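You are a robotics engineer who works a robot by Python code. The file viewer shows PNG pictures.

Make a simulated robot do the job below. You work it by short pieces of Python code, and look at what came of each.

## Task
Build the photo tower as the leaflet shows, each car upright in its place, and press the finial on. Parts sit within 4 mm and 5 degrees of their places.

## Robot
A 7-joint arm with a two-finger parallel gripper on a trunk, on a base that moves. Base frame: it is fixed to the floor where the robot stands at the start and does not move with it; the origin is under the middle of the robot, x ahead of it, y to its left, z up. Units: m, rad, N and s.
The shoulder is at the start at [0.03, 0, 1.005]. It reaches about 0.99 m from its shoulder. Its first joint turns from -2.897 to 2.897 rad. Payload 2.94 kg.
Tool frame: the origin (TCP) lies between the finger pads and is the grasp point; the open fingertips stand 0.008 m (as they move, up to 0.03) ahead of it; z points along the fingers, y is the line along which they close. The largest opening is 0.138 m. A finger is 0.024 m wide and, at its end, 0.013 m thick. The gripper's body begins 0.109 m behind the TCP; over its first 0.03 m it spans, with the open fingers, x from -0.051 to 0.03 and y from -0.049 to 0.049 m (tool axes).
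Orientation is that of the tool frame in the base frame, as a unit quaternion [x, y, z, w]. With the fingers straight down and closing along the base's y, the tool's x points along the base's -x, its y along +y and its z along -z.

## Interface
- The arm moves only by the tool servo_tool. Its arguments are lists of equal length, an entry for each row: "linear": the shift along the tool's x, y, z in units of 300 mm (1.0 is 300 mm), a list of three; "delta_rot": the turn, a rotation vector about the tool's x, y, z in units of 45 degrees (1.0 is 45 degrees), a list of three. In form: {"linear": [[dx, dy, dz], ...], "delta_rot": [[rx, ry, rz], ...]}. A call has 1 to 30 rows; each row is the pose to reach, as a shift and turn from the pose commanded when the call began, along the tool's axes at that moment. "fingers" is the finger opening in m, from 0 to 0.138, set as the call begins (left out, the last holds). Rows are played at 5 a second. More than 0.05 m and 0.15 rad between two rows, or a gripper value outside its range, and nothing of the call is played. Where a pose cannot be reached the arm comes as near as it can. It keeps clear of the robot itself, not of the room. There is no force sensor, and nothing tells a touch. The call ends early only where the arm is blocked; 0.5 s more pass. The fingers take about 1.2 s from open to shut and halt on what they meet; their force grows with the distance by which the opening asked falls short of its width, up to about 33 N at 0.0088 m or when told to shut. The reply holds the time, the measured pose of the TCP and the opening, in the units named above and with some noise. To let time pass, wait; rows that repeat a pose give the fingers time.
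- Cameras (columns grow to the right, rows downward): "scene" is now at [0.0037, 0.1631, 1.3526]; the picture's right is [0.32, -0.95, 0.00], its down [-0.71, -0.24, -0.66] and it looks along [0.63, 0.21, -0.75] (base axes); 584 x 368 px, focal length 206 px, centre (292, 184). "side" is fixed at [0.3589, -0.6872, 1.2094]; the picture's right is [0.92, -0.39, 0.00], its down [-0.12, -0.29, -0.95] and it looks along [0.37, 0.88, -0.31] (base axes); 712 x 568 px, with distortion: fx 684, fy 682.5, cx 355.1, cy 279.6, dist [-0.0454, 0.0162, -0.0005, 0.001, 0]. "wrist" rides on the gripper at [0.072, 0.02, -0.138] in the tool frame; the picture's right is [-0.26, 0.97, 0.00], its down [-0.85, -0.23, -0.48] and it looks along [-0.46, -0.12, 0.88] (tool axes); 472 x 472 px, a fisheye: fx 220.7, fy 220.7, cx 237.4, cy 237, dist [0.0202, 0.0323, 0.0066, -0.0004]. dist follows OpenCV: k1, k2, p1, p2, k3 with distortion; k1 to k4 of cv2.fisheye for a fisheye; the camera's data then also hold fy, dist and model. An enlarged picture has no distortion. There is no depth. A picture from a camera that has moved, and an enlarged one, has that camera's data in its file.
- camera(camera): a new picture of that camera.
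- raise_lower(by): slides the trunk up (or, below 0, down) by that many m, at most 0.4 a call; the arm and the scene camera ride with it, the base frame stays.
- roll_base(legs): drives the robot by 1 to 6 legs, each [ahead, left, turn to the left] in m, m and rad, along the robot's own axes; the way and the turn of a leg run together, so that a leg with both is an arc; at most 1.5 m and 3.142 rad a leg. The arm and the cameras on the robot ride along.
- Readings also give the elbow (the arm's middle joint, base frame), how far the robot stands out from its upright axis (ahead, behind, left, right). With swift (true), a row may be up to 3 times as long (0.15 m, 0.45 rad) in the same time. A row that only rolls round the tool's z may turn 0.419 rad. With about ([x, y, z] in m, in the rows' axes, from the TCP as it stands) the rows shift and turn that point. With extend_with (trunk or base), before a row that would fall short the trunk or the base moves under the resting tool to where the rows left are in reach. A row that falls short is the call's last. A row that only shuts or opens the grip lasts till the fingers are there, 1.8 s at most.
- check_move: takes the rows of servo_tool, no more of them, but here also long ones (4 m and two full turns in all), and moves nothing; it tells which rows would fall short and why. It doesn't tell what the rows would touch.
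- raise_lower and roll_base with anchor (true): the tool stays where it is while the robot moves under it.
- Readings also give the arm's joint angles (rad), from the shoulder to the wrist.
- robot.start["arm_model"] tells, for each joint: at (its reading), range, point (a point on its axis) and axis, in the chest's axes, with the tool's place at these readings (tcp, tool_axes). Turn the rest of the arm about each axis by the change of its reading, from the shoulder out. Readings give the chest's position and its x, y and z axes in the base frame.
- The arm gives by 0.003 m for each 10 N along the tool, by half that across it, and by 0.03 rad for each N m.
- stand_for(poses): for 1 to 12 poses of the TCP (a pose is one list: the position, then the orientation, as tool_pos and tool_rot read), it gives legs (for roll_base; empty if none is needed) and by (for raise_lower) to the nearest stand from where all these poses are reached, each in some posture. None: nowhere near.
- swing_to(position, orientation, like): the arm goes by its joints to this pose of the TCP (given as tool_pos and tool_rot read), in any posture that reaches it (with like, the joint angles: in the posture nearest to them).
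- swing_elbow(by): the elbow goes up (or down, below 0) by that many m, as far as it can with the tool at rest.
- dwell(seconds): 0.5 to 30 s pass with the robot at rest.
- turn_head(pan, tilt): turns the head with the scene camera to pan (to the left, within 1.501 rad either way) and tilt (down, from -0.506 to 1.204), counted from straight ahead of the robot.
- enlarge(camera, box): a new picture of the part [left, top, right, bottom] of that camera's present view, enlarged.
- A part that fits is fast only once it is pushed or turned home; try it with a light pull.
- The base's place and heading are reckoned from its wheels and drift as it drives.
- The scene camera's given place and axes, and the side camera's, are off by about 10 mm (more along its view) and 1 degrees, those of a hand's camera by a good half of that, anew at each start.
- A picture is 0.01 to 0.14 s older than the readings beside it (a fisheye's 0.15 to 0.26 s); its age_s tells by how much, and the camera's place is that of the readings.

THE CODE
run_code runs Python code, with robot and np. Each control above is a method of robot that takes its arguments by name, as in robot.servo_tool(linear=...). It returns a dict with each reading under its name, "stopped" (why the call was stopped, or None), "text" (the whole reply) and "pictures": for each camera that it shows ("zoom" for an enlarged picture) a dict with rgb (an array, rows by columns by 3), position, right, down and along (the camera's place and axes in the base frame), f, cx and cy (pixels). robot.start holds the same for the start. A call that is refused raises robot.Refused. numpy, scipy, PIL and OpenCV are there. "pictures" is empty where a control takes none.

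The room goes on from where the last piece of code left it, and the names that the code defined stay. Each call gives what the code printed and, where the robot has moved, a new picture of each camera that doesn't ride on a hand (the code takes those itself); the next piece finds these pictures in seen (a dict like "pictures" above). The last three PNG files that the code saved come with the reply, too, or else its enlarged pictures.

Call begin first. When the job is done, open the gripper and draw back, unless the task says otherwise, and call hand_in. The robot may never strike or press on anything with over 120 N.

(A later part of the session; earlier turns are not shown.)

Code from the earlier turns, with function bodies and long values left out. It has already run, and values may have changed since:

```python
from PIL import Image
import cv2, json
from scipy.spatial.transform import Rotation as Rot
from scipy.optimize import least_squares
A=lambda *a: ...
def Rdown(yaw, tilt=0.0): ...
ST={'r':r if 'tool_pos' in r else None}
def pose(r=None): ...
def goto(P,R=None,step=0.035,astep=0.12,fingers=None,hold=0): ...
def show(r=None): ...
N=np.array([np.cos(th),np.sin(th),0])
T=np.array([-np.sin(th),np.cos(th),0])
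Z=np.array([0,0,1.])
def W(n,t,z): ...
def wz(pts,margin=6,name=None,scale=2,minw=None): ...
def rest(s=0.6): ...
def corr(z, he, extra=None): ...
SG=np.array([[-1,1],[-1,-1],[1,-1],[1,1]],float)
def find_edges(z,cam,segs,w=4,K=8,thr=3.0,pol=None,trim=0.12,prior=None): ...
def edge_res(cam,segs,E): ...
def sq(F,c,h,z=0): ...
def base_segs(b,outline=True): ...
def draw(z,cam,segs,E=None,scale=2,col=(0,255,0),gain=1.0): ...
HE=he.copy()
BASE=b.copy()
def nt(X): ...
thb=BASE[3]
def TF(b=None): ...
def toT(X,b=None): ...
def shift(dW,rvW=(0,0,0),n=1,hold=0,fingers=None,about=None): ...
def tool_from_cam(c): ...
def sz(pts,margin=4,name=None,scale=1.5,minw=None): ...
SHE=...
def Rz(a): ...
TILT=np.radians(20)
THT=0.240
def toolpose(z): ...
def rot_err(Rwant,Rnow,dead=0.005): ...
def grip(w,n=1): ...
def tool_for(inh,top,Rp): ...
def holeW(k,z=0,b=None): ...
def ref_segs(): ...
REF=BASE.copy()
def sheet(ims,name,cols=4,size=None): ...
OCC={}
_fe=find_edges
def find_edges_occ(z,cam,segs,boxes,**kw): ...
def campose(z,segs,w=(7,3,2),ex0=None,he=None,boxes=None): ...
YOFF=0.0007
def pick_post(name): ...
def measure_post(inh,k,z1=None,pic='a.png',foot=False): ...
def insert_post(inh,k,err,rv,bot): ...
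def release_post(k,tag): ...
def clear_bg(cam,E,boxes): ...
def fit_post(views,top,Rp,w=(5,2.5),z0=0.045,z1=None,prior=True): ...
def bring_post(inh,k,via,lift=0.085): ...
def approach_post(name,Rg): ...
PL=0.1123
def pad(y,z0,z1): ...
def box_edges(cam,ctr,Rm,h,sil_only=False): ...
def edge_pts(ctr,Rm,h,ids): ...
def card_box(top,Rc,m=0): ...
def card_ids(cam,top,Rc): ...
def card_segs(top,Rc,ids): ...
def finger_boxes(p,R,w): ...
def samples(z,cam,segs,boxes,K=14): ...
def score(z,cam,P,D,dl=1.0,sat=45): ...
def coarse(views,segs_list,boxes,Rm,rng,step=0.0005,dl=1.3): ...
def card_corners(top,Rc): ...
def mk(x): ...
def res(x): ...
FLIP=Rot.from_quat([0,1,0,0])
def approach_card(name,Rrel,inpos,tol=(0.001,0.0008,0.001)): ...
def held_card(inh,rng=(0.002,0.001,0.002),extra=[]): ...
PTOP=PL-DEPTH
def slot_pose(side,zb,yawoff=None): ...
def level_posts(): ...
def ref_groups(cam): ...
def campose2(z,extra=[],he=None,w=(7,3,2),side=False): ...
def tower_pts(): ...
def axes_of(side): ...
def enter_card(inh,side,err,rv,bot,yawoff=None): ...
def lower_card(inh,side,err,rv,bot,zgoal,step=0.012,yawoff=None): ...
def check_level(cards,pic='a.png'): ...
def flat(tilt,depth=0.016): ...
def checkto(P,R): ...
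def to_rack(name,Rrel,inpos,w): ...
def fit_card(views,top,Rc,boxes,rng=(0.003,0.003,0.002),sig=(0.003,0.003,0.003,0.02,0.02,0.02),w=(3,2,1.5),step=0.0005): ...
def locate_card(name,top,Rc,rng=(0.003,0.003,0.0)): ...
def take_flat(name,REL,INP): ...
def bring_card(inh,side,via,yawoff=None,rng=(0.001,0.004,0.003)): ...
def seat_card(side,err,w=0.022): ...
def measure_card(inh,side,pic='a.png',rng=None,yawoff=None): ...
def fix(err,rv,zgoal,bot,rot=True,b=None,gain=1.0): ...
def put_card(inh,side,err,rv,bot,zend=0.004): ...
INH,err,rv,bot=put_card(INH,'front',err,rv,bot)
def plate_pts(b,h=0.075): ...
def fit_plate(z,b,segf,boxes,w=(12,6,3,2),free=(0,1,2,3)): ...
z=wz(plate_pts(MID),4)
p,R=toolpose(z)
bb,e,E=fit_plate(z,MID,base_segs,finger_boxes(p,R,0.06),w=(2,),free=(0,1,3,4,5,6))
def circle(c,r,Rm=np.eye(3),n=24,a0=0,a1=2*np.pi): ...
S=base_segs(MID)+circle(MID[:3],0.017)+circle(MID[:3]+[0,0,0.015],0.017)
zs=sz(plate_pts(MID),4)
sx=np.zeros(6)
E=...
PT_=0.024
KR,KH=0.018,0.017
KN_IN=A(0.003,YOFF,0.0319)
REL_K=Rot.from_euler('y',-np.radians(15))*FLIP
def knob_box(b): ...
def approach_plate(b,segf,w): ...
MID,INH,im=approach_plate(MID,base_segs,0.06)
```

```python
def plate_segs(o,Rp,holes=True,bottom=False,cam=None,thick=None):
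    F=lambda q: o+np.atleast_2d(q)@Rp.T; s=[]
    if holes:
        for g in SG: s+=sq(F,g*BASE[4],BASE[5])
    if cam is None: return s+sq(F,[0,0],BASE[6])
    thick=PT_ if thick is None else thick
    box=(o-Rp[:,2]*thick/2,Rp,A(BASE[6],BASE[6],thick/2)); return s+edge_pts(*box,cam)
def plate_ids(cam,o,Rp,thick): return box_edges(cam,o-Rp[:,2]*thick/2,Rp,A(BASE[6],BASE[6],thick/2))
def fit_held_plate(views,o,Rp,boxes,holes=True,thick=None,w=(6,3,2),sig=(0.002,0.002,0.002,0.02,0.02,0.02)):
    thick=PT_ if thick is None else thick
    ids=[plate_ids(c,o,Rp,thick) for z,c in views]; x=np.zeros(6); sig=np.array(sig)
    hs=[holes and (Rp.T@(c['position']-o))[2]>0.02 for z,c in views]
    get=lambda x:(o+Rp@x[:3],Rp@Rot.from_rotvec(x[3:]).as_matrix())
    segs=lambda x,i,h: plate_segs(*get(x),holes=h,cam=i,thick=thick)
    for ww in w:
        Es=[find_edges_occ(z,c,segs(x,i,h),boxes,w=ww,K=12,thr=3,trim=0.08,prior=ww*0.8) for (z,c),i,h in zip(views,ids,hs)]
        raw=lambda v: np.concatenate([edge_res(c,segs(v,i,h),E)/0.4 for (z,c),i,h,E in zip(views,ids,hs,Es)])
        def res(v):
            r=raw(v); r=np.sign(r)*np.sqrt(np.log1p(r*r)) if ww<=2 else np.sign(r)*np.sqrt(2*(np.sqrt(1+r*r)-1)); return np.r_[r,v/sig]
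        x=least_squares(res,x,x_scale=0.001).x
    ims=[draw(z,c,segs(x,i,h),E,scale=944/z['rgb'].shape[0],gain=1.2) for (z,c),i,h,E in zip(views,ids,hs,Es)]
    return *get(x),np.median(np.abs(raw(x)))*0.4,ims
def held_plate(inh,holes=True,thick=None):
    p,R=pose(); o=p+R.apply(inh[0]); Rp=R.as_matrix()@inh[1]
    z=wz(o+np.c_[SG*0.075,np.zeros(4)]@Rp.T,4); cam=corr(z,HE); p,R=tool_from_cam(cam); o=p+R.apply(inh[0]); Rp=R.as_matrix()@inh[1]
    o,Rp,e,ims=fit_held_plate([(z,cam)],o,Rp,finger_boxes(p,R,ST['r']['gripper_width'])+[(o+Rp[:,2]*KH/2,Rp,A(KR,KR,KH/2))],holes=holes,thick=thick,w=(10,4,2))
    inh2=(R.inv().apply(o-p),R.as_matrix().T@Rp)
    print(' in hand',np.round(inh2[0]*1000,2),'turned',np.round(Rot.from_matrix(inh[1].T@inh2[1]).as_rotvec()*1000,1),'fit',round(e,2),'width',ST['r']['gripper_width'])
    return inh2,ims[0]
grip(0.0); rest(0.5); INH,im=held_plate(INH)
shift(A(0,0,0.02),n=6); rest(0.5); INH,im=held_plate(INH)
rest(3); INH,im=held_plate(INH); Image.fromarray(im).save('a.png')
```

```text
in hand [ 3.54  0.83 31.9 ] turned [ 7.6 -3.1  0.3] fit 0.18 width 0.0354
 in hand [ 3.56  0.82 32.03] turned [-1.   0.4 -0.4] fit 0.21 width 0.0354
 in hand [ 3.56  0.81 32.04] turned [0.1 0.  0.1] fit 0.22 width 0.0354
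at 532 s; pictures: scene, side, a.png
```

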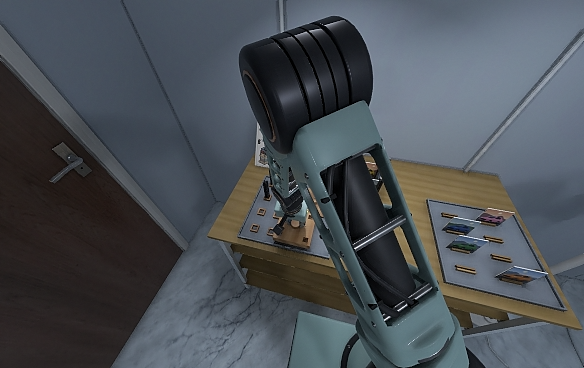

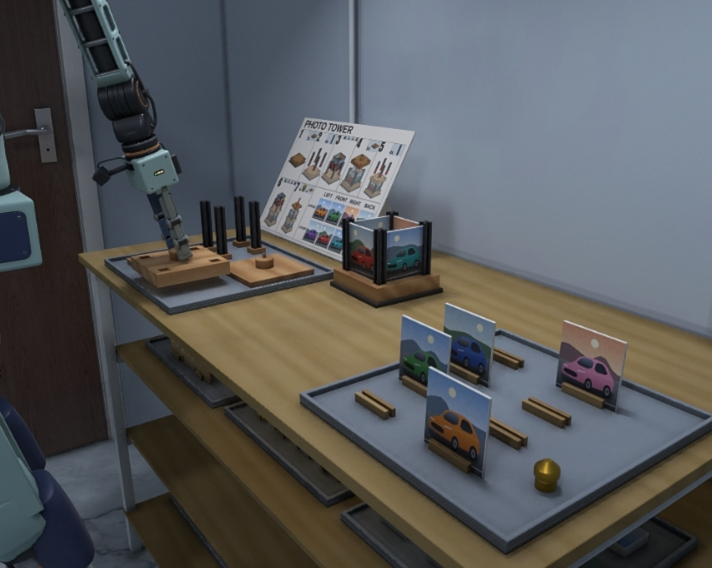

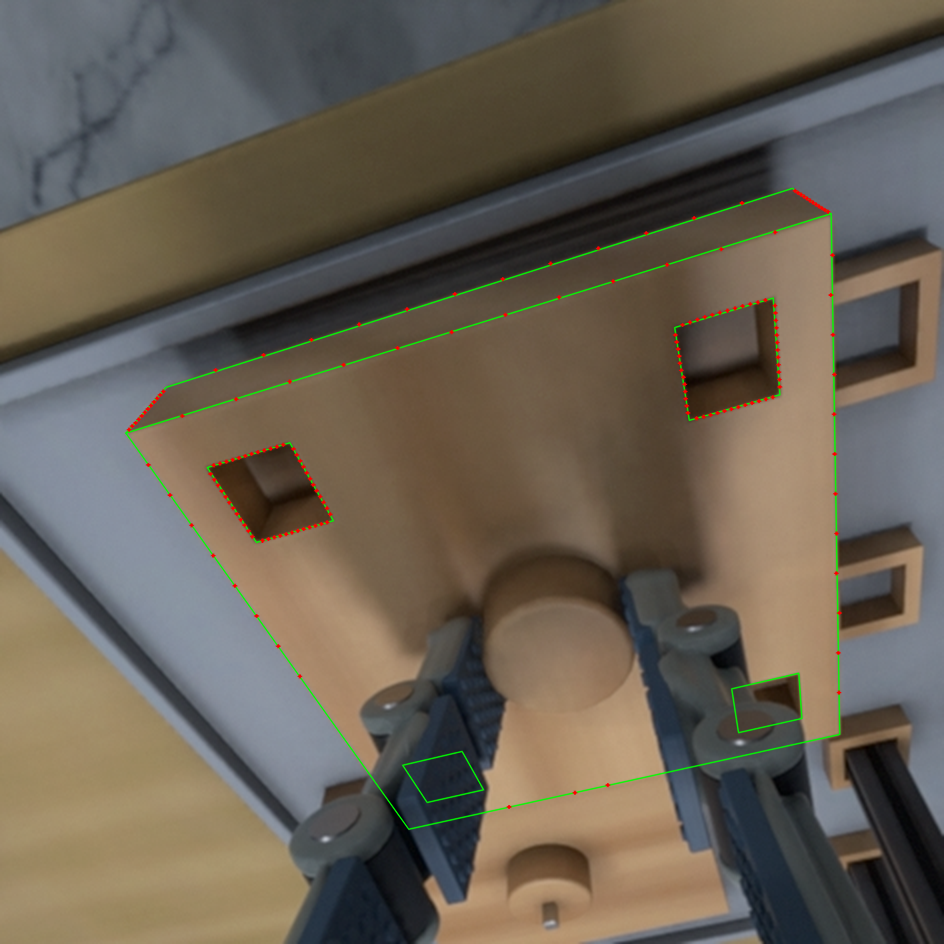

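```python
p,R=pose(); goto(A(p[0],p[1],1.03),step=0.025)
ax=np.cross(Z,0.51*N+0.86*T); Rtilt=Rot.from_rotvec(ax/np.linalg.norm(ax)*np.radians(22))
Pw,Rw=tool_for(INH,W(0.74,0.12,1.10),Rz(thb)); goto(Pw,Rw,step=0.025)
Pw,Rw=tool_for(INH,W(0.74,0.08,1.17),Rtilt.as_matrix()@Rz(thb)); print(checkto(Pw,Rw)); goto(Pw,Rw,step=0.02,astep=0.05); rest(0.6); show()
INH,im=held_plate(INH)
p,R=pose(); o=p+R.apply(INH[0]); Rp=R.as_matrix()@INH[1]
zU=sz(o+np.c_[SG*0.072,np.full(4,-0.024)]@Rp.T,4,'a.png',2); oU,RU=o,Rp
```

```text
every row is in reach
t 540.1 pos [0.6948 0.2692 1.1999] q [-0.115, 0.978, -0.167, 0.057] w 0.0354 J [-0.272, 0.188, -0.339, 1.758, -0.311, 1.136, 0.084] base [0.2011, 0.2458, 0.255] chest z 1.2019
 in hand [ 3.63  0.77 31.96] turned [-0.6 -0.1 -0.1] fit 0.19 width 0.0354
at 540 s; pictures: scene, side, a.png
```

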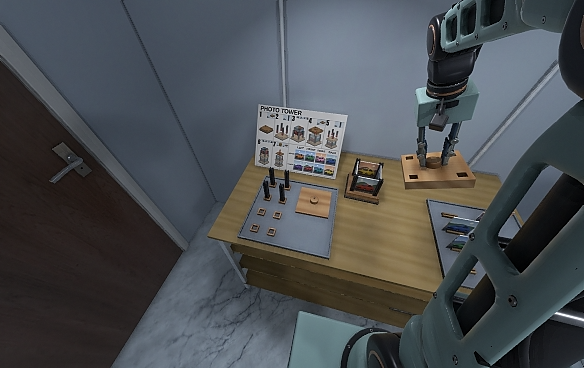

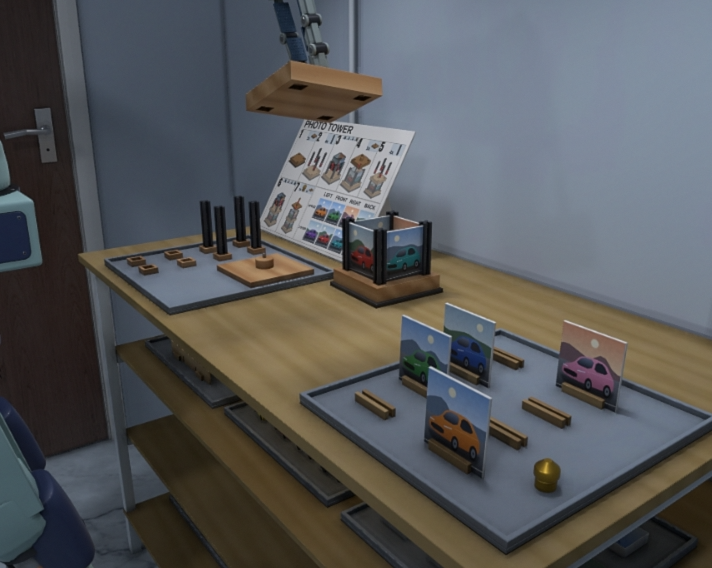

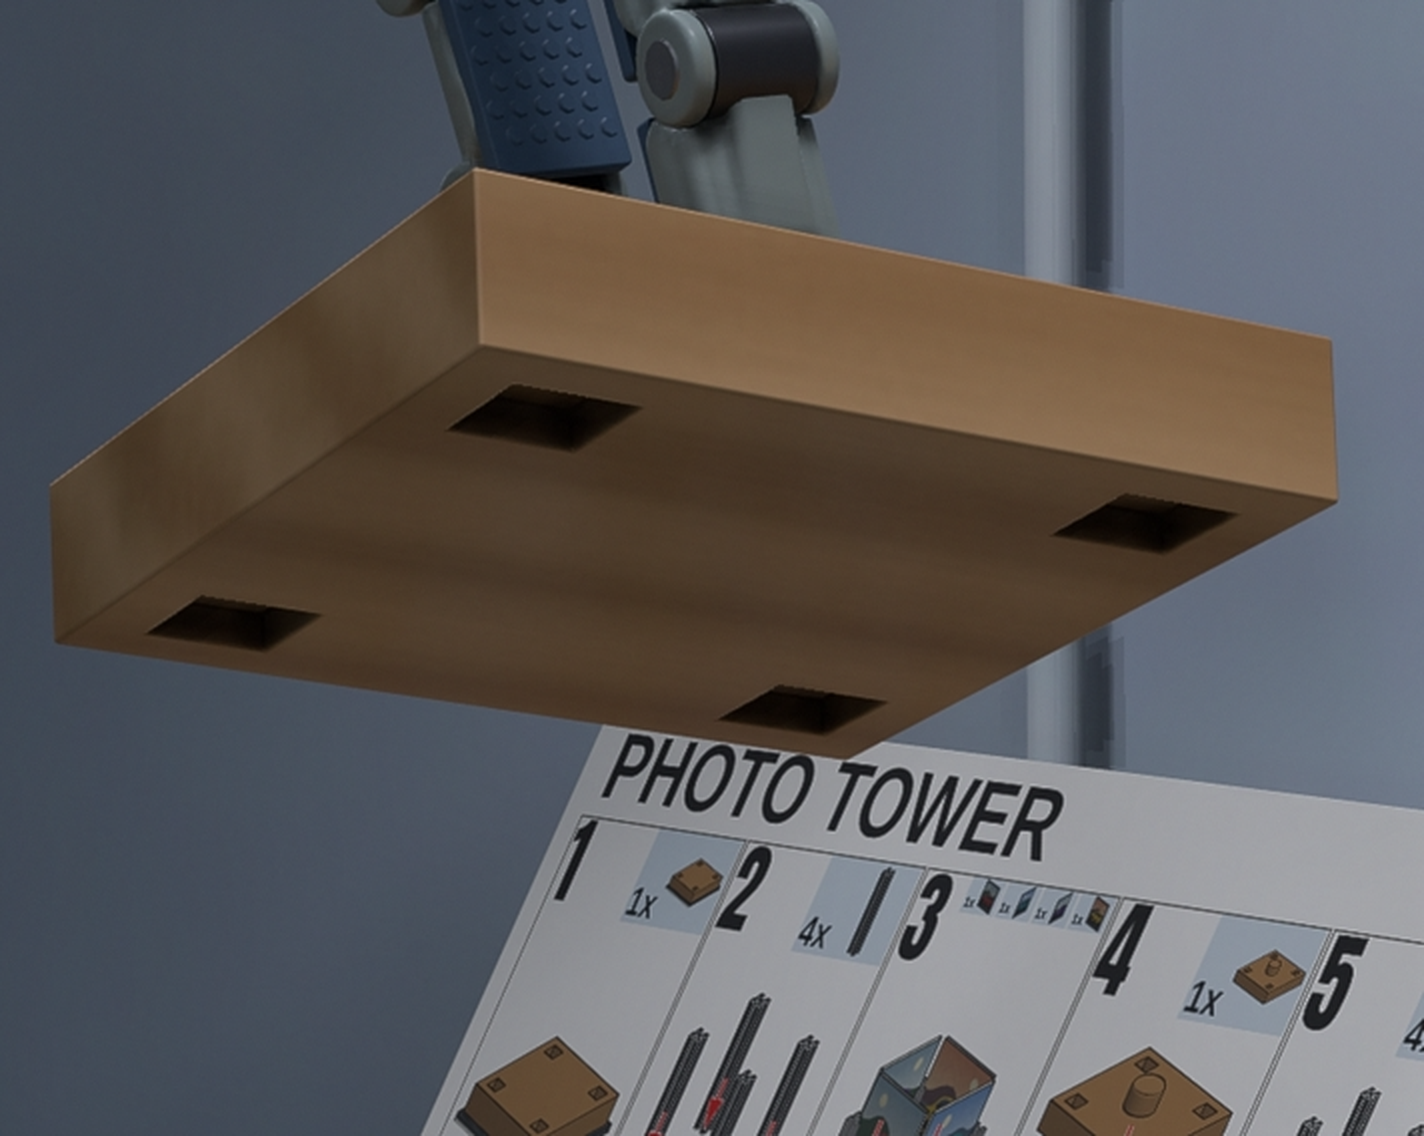

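```python
def under_fit(zU,pts_out,pts_holes):
    H,_=cv2.findHomography(np.array(pts_out,float),SG*69.9)
    for h in pts_holes: print(np.round(cv2.perspectiveTransform(np.array([h],float),H)[0],1).tolist())
under_fit(zU,[(55,642),(481,345),(1337,501),(849,759)],[[(447,430),(514,385),(642,408),(575,451)],[(146,634),(202,596),(322,614),(262,651)],[(1053,535),(1125,494),(1240,514),(1166,553)],[(719,720),(779,686),(887,702),(826,735)]])
Pw,Rw=tool_for(INH,W(0.76,0.12,1.08),Rz(thb)); goto(Pw,Rw,step=0.02,astep=0.05)
def plate_goal(zb,thick): return TF(REF)([0,0,zb+thick])[0],Rz(REF[3])
Pw,Rw=tool_for(INH,*plate_goal(PTOP+0.015,PT_)); goto(Pw+[0,0,0.03],Rw,step=0.02); goto(Pw,Rw,step=0.01); rest(0.6); show()
def measure_plate(inh,holes=True,thick=None,pic='a.png',scene=False):
    thick=PT_ if thick is None else thick
    p,R=pose(); o=p+R.apply(inh[0]); Rp=R.as_matrix()@inh[1]; cs=list(o+np.c_[SG*0.072,np.zeros(4)]@Rp.T)
    zA=wz(cs+tower_pts(),3); zB=wz(tower_pts()[:2]+[TF(REF)([-0.06,s*0.06,0.06])[0] for s in (1,-1)],8); zS=sz(cs+tower_pts(),3)
    fb=finger_boxes(p,R,ST['r']['gripper_width'])+[(o+Rp[:,2]*KH/2,Rp,A(KR,KR,KH/2))]
    extra=fb+[(o-Rp[:,2]*thick/2,Rp,A(0.072,0.072,thick/2+0.002))]
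    ex,e,E,segs=campose2(zB,extra); sx,es,ES,ssegs=campose2(zS,extra,he=SHE,w=(3,2),side=True)
    cam=corr(zA,HE,ex); p,R=tool_from_cam(cam); o=p+R.apply(inh[0]); Rp=R.as_matrix()@inh[1]; cS=corr(zS,SHE,sx)
    o1,R1,e1,ims1=fit_held_plate([(zA,cam)],o,Rp,fb,holes=holes,thick=thick,w=(4,2))
    inh2=(R.inv().apply(o1-p),R.as_matrix().T@R1)
    # joint fit: the wrist camera's pose from its own reference edges and from the plate in the side picture
    ids=plate_ids(cS,o1,R1,thick)
    def plate_at(x):
        p,R=tool_from_cam(corr(zA,HE,x)); return p+R.apply(inh2[0]),R.as_matrix()@inh2[1]
    ss=lambda x: plate_segs(*plate_at(x),holes=holes,cam=ids,thick=thick); x=ex.copy()
    for ww in (7,3,2):
        E2=find_edges_occ(zS,cS,ss(x),fb,w=ww,K=12,thr=3,trim=0.08,prior=ww*0.8)
        s=least_squares(lambda v: np.r_[edge_res(corr(zB,HE,v),segs,E),edge_res(cS,ss(v),E2),0.3*v/np.r_[[0.002]*3,[0.004]*3]],x,x_scale=0.001,loss='soft_l1' if ww>3 else 'cauchy',f_scale=0.4); x=s.x
    o2,R2=plate_at(x); e2=np.median(np.abs(edge_res(cS,ss(x),E2))); e3=np.median(np.abs(edge_res(corr(zB,HE,x),segs,E)))
    bot=o2-thick*R2[:,2]; err=toT(bot,REF); rv=Rot.from_matrix(Rz(REF[3]).T@R2).as_rotvec()
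    print(' under mm',np.round(err*1000,2),'rot',np.round(rv*1000,1),'| wrist alone',np.round(toT(o1-thick*R1[:,2],REF)*1000,1),'fit',np.round([e,es,e1,e2,e3],2),len(E),'slip',np.round((inh2[0]-inh[0])*1000,1),np.round(Rot.from_matrix(inh[1].T@inh2[1]).as_rotvec()*1000,0))
    if pic: sheet([draw(zB,corr(zB,HE,x),segs,E,gain=1.3),draw(zS,cS,ss(x)+ssegs,E2,gain=1.3,scale=1.66)],pic,2)
    return inh2,err,rv,bot
INH,err,rv,bot=measure_plate(INH)
```

```text
[[-59.1, -38.8], [-59.0, -58.5], [-39.1, -58.5], [-39.3, -39.2]]
[[-59.2, 60.5], [-59.2, 40.6], [-39.6, 40.5], [-40.0, 60.3]]
[[40.5, -38.8], [40.3, -58.6], [60.3, -58.8], [60.1, -39.4]]
[[40.3, 60.7], [40.1, 41.2], [59.8, 41.0], [59.9, 60.2]]
t 546.8 pos [0.8759 0.4008 1.0039] q [-0.095, 0.987, 0.009, 0.128] w 0.0354 J [-0.129, 0.819, -0.251, 1.333, 0.239, 0.763, -0.108] base [0.2011, 0.2458, 0.255] chest z 1.2025
 under mm [ -0.3  -0.9 114.4] rot [ 0.8  7.3 -8.2] | wrist alone [ -0.2  -1.1 114.3] fit [0.06 0.16 0.22 0.31 0.13] 21 slip [ 0.   0.1 -0. ] [ 4. -0.  1.]
at 547 s; pictures: scene, side, a.png
```

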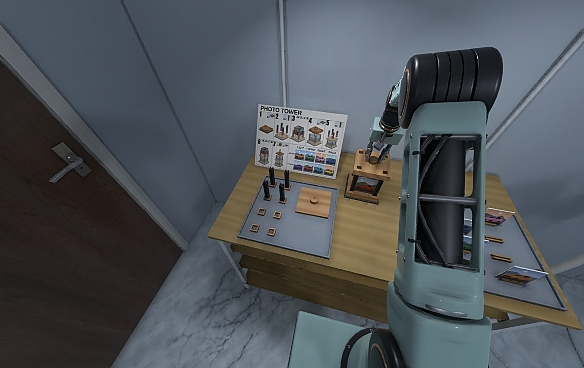

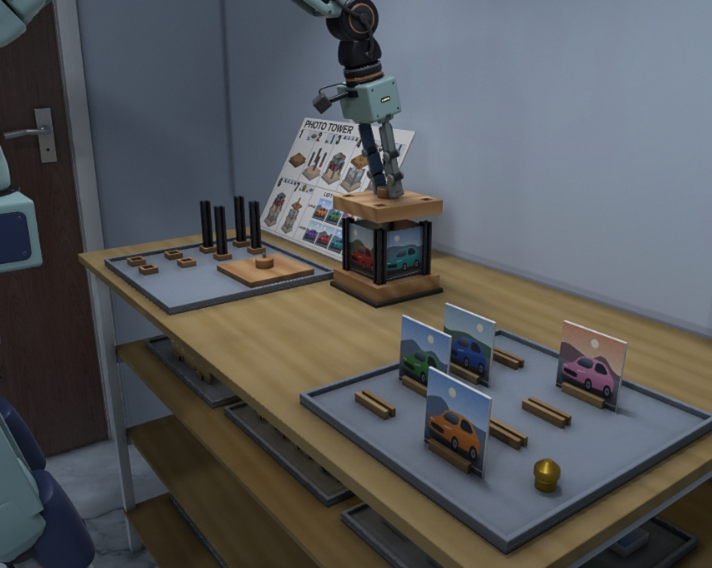

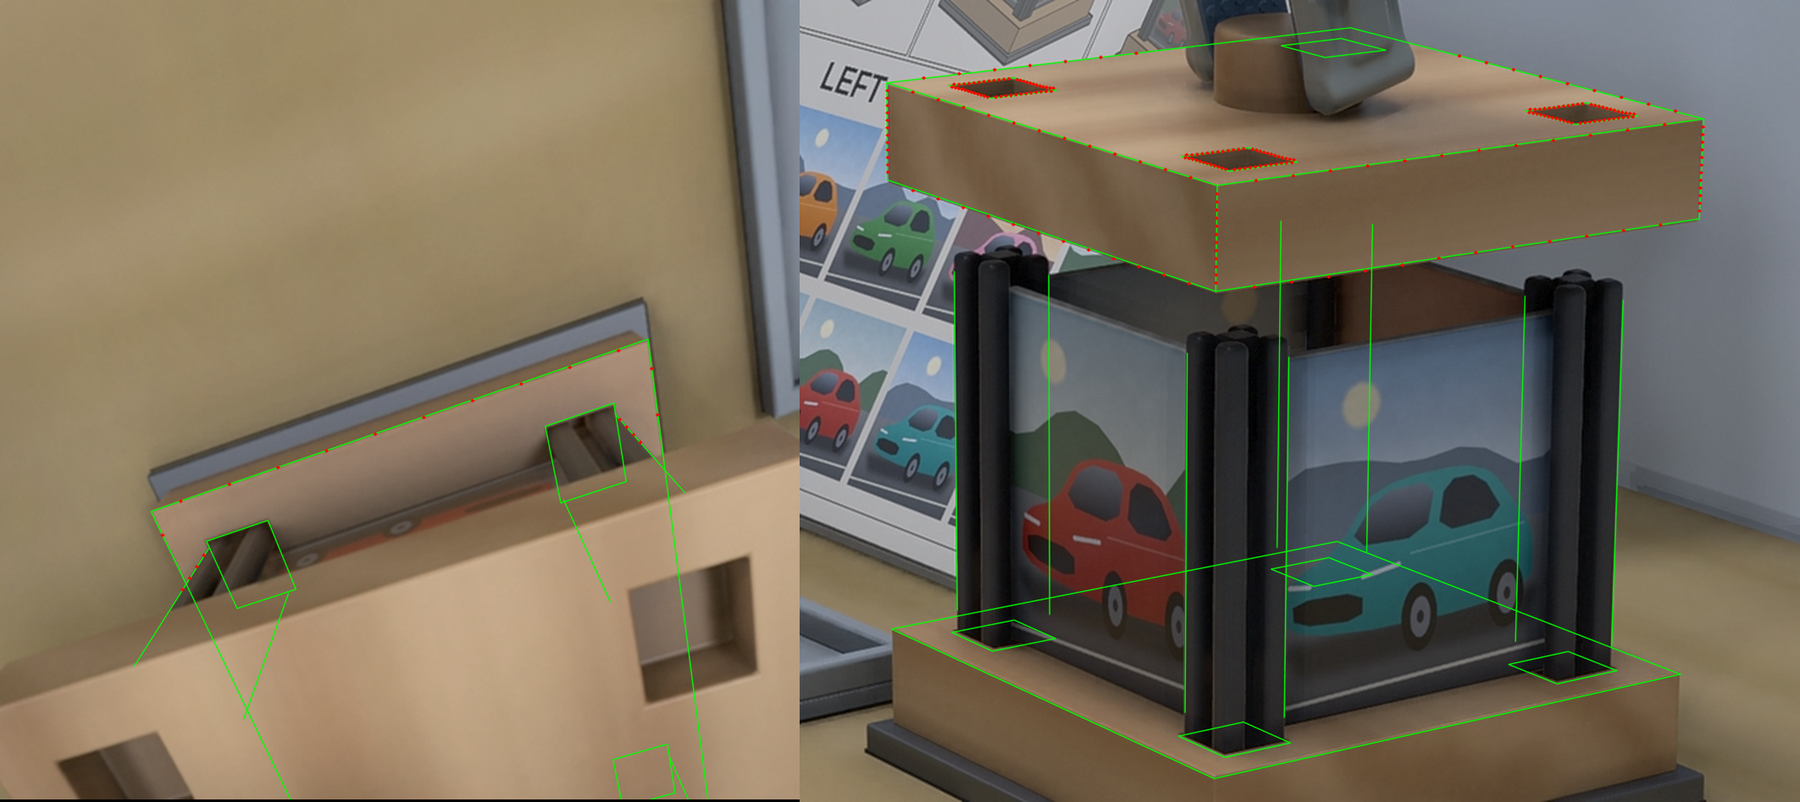

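```python
def centre_plate(inh,err,rv,bot,goal=A(0,0,0),**kw):
    for i in range(12):
        k=1 if i<6 else 1.4; e=err-goal
        if np.abs(e[:2]).max()+abs(rv[2])*0.05<0.00055*k and np.abs(rv[:2]).max()<0.007*k and 0.0008<err[2]-PTOP<0.0035: return inh,err,rv,bot
        fix(e,rv,PTOP+(0.002 if i%2 else 0.003) if err[2]-PTOP<0.008 else PTOP+0.005,bot,rot=np.abs(rv).max()>0.0048); rest(0.5)
        inh,err,rv,bot=measure_plate(inh,pic=None,**kw)
    raise RuntimeError('cannot centre')
INH,err,rv,bot=centre_plate(INH,err,rv,bot,A(0.0001,0.0002,0))
shift(A(0,0,-(err[2]-PTOP)-0.003),n=5); rest(0.5); INH,err,rv,bot=measure_plate(INH)
```

```text
under mm [ -0.68  -0.3  101.57] rot [ 3.1 -0.8  0.5] | wrist alone [ -0.5  -0.5 101.5] fit [0.06 0.16 0.18 0.3  0.24] 20 slip [-0.   0.   0.1] [-1. -0. -0.]
 under mm [-0.18  0.66 98.49] rot [ 3.3 -0.5  0.5] | wrist alone [-0.1  0.5 98.5] fit [0.06 0.14 0.19 0.33 0.18] 21 slip [ 0.  0. -0.] [-0. -0.  0.]
 under mm [-0.66 -0.63 95.1 ] rot [ 3.2 -0.8 -0.1] | wrist alone [-0.6 -0.7 95.1] fit [0.06 0.13 0.16 0.31 0.17] 20 slip [0. 0. 0.] [0. 0. 0.]
at 551 s; pictures: scene, side, a.png
```

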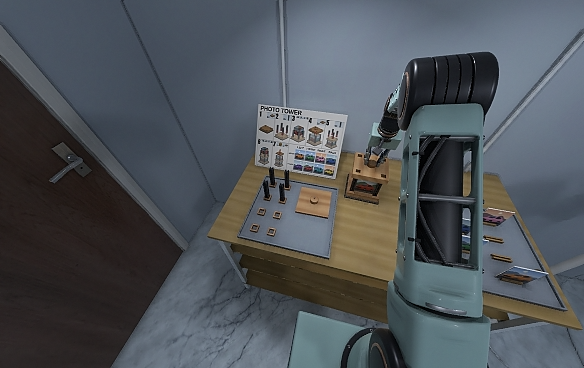

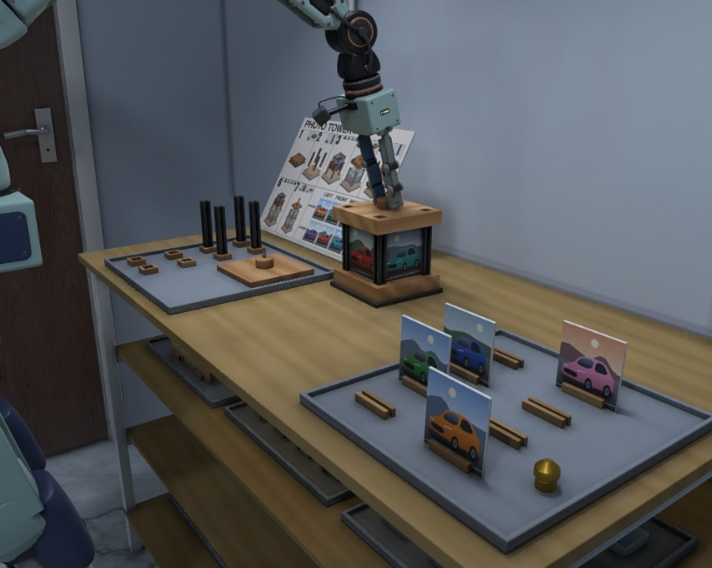

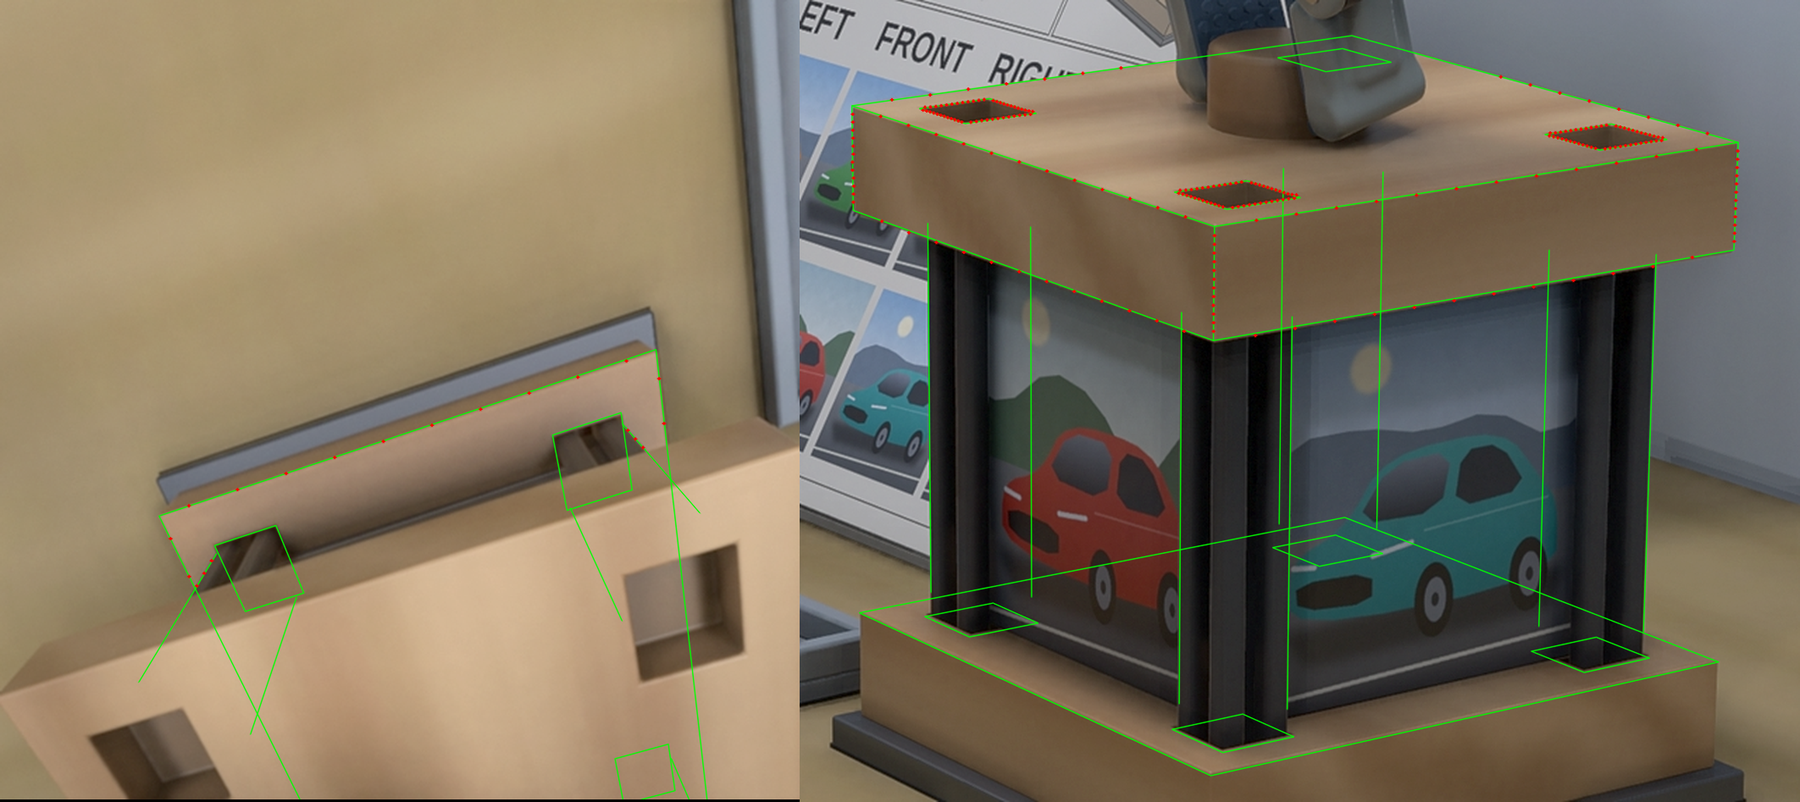

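```python
def settle_plate(inh,err,rv,bot,zexp,**kw):
    Rb=Rot.from_euler('z',REF[3])
    for i in range(5):
        z0=err[2]; lat=-0.6*err[:2]*(np.abs(err[:2])>0.0004)
        shift(Rb.apply([lat[0],lat[1],-0.002]),n=3); rest(0.5); inh,err,rv,bot=measure_plate(inh,**kw)
        if np.abs(rv[:2]).max()>0.015: raise RuntimeError('tilting')
        if z0-err[2]<0.0005 and err[2]<zexp+0.0015: break
    return inh,err,rv,bot
INH,err,rv,bot=settle_plate(INH,err,rv,bot,0.091)
```

```text
under mm [-0.14  1.18 92.73] rot [ 2.3 -1.5  0.3] | wrist alone [-0.1  1.  92.7] fit [0.07 0.28 0.19 0.3  0.38] 19 slip [ 0. -0.  0.] [0. 0. 0.]
 under mm [-0.55 -0.36 92.33] rot [-0.5 -1.4 -0.3] | wrist alone [ 0.3  0.  92. ] fit [0.05 0.25 0.21 0.32 0.78] 19 slip [ 0.  0. -0.] [0. 1. 0.]
at 554 s; pictures: scene, side, a.png
```

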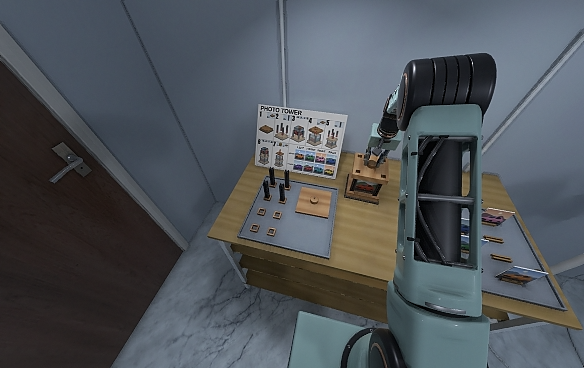

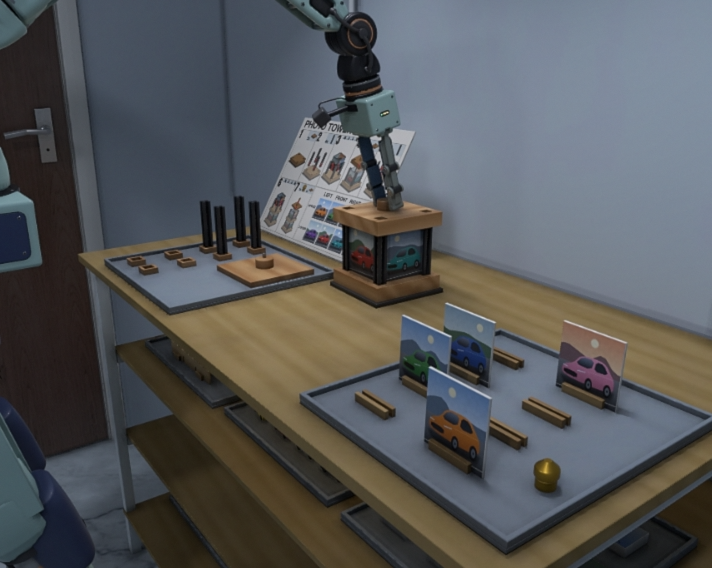

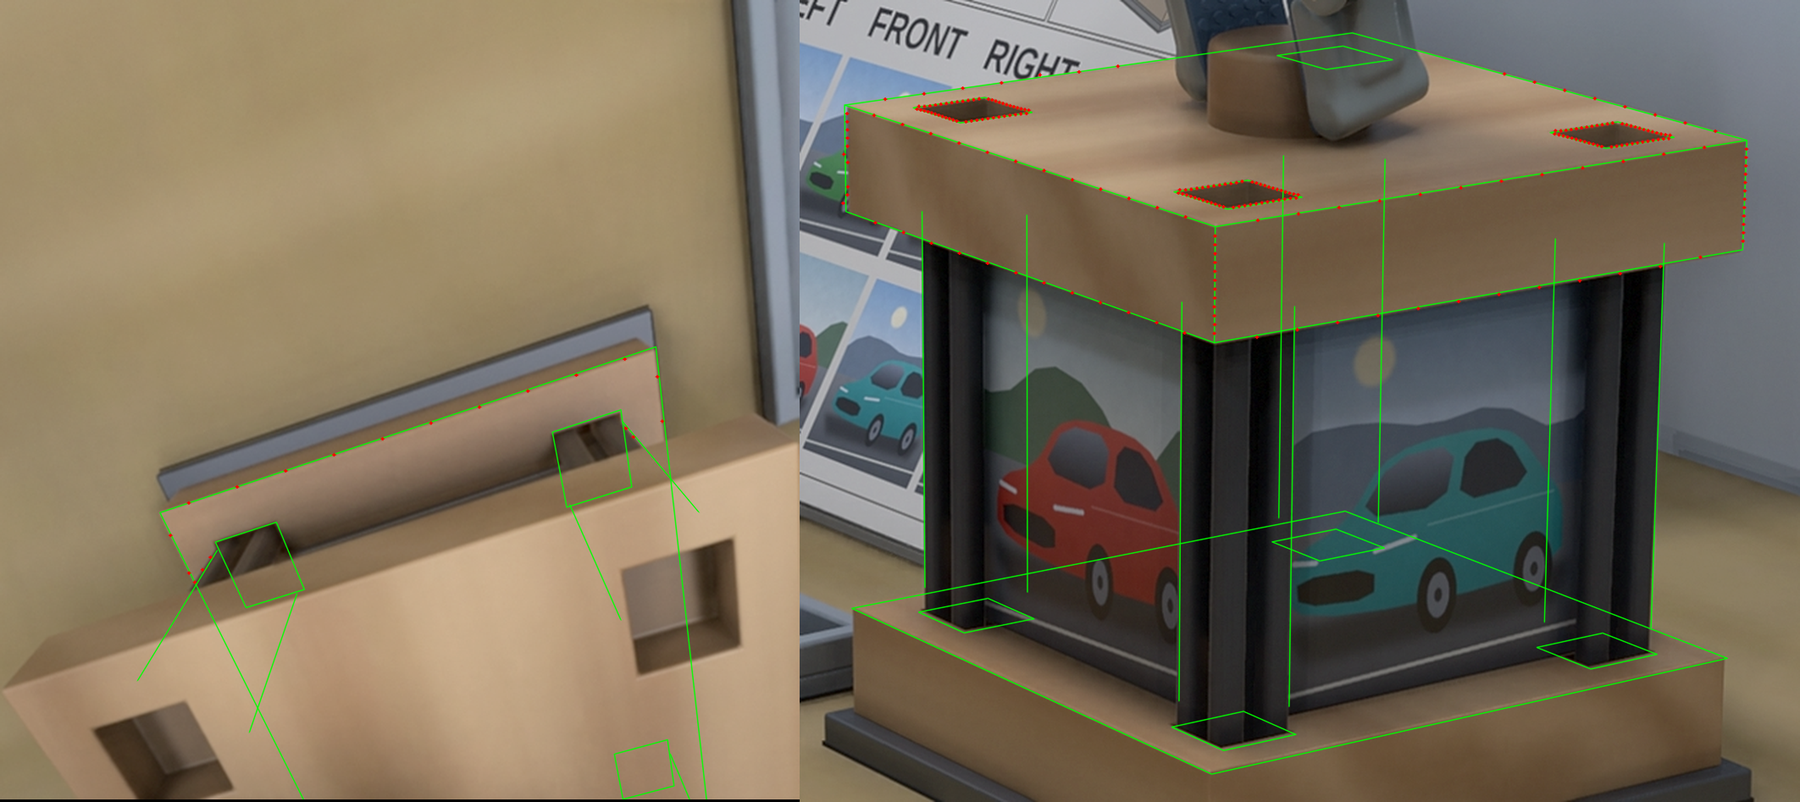

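```python
grip(0.06); rest(0.6); shift(A(0,0,0.03),n=5); shift(A(0,0,0.04),n=2); rest(0.6)
def survey_plate(b0,thick,holes=True,pic='a.png'):
    o=b0[:3].copy(); Rp=Rz(b0[3]); cs=list(plate_pts(b0,0.072)); p,R=pose()
    zA=wz(cs+tower_pts(),3); zS=sz(cs+tower_pts(),3)
    fb=finger_boxes(p,R,ST['r']['gripper_width'])+[(o+Z*KH/2,Rp,A(KR,KR,KH/2))]; extra=fb+[(o-Z*thick/2,Rp,A(0.072,0.072,thick/2+0.002))]
    ex,e,E,segs=campose2(zA,extra); sx,es,ES,ssegs=campose2(zS,extra,he=SHE,w=(3,2),side=True)
    cam=corr(zA,HE,ex); cS=corr(zS,SHE,sx)
    o1,R1,e1,ims=fit_held_plate([(zA,cam),(zS,cS)],o,Rp,fb,holes=holes,thick=thick)
    print('plate top',np.round(toT(o1,REF)*1000,2),'rot',np.round(Rot.from_matrix(Rz(REF[3]).T@R1).as_rotvec()*1000,1),np.round([e,es,e1],2),len(E),'side ex',sx*1000)
    o2,R2,e2,ims2=fit_held_plate([(zS,corr(zS,SHE))],o,Rp,fb,holes=holes,thick=thick)
    print(' side alone',np.round(toT(o2,REF)*1000,2),'rot',np.round(Rot.from_matrix(Rz(REF[3]).T@R2).as_rotvec()*1000,1),round(e2,2))
    sheet([ims[0],draw(zS,cS,ssegs,ES,scale=1.66,gain=1.3)],pic,2)
    return o1,R1
o1,R1=survey_plate(np.r_[TF(REF)([0,0,0.092+PT_])[0],REF[3:]],PT_)
```

```text
plate top [ -0.41   0.32 116.39] rot [ 0.1 -0.8 -0.8] [0.01 0.12 0.27] 12 side ex [-0.314  -0.2813  0.521   0.0603  0.1585 -0.0175]
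 side alone [  0.33   0.87 115.9 ] rot [-0.1 -1.4 -2.9] 0.29
at 558 s; pictures: scene, side, a.png
```

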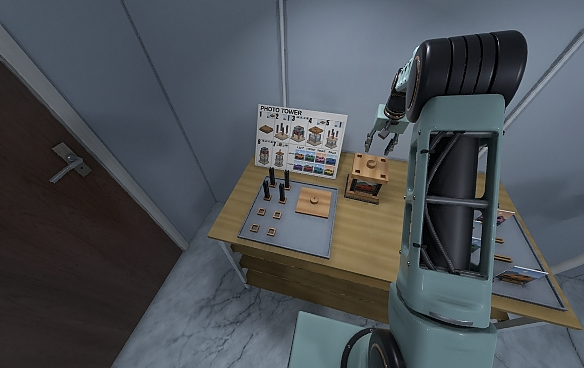

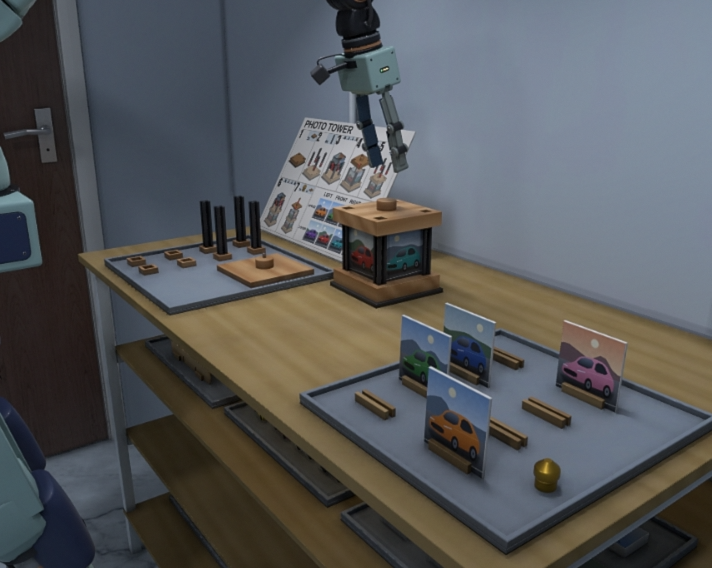

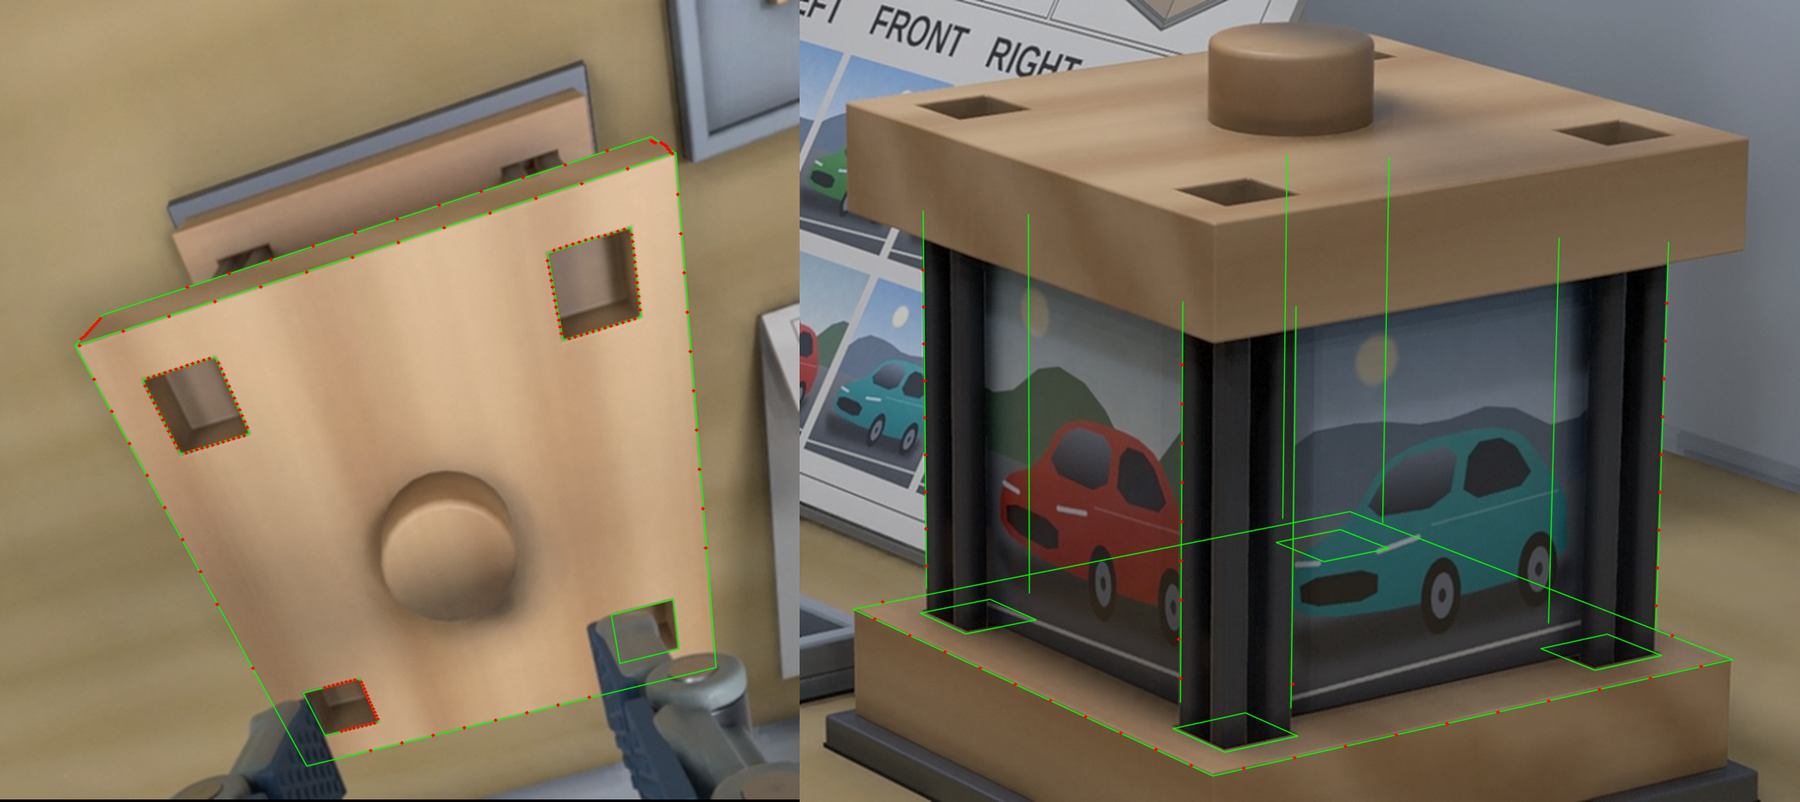

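```python
REF0=REF.copy(); OCC0=dict(OCC)
REF=np.r_[TF(REF0)([-0.0002,0.0004,0.1162])[0],REF0[3]-0.001,REF0[4:]]; LV='1'
OCC={'knob':(REF[:3]+Z*KH/2,Rz(REF[3]),A(KR,KR,KH/2+0.001))}
z=wz(plate_pts(REF),3); p,R=pose(); ex,e,E=campose(z,ref_segs(),boxes=list(OCC.values())+finger_boxes(p,R,0.06)); cam=corr(z,HE,ex); print(ex*1000,e)
def floor_segs(d):
    F=TF(REF); a=sq(F,SG[0]*BASE[4],BASE[5],-d); b=sq(F,SG[1]*BASE[4],BASE[5],-d); return [a[2],a[3],b[1],b[2]]
d=0.015
for ww in (4,2):
    E=find_edges(z,cam,floor_segs(d),w=ww,trim=0.3); d=least_squares(lambda v: edge_res(cam,floor_segs(v[0]),E),[d],x_scale=0.001,loss='soft_l1',f_scale=0.3).x[0]
print('hole depth',d)
def side_ex(zS,segs,w=(5,3,2),boxes=[]):
    ex=np.zeros(6)
    for ww in w:
        E=find_edges_occ(zS,corr(zS,SHE,ex),segs,list(OCC.values())+boxes,w=ww,K=12)
        s=least_squares(lambda x: np.r_[edge_res(corr(zS,SHE,np.r_[0,0,0,x,0]),segs,E)/0.3,x/0.002],ex[3:5],x_scale=0.001,loss='soft_l1'); ex[3:5]=s.x
    return ex
def bring_post(inh,k,via,lift=0.085):
    p,R=pose(); goto(p+[0,0,lift])
    Pw,Rw=tool_for(inh,holeW(k,PL+0.015,REF),Rz(REF[3]))
    for v in via: goto(v,Rw)
    goto(Pw+[0,0,0.03],Rw); goto(Pw,Rw,step=0.015); rest(0.5); show()
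    return measure_post(inh,k,foot=True)
shift(A(0,0,0.03),n=2); goto(W(0.76,0.32,1.08),Rdown(THT,TILT),fingers=0.04)
INH=pick_post('R2')
INH,err,rv,bot=bring_post(INH,'BL',[W(0.76,0.40,1.11),W(0.78,0.235,1.12)])
```

```text
[-0.0687  0.7782 -0.1756  0.4764 -0.1312  2.0065] 0.1371124931562251
hole depth 0.01602036558296814
seen [0.7889 0.5232 0.92  ] 0.27483333460713144 to go [ -0.8   1.2 -49.4]
err [ 2.39 -0.89 -1.95] [ 4.8 -1.4 -6.3] 0.28
err [ 1.21 -0.12 -0.95] [ 2.8 -1.5 -5.6] 0.29
err [-1.51  0.34 -0.38] [ 5.6 -2.8 -6.3] 0.28
err [-1.33 -0.65  0.92] [ 4.6 -2.9 -5.1] 0.15
err [0.23 0.56 1.49] [ 3.4 -2.7 -5.4] 0.22
width 0.018
t 582.2 pos [0.9122 0.4609 1.0717] q [-0.1, 0.98, 0.016, 0.172] w 0.018 J [-0.232, 0.838, -0.34, 1.138, 0.283, 0.86, -0.049] base [0.2011, 0.2458, 0.255] chest z 1.2031
 foot 0.06 0.12
 bottom mm [-4.35  0.05 13.98] rot mrad [ 2.9 10.3  0.5] fit 0.14 0.14 in-hand shift [ 0.12 -0.65 -0.1 ] [-2.5  7.3  0.9]
at 582 s; pictures: scene, side, b.png, a.png
```

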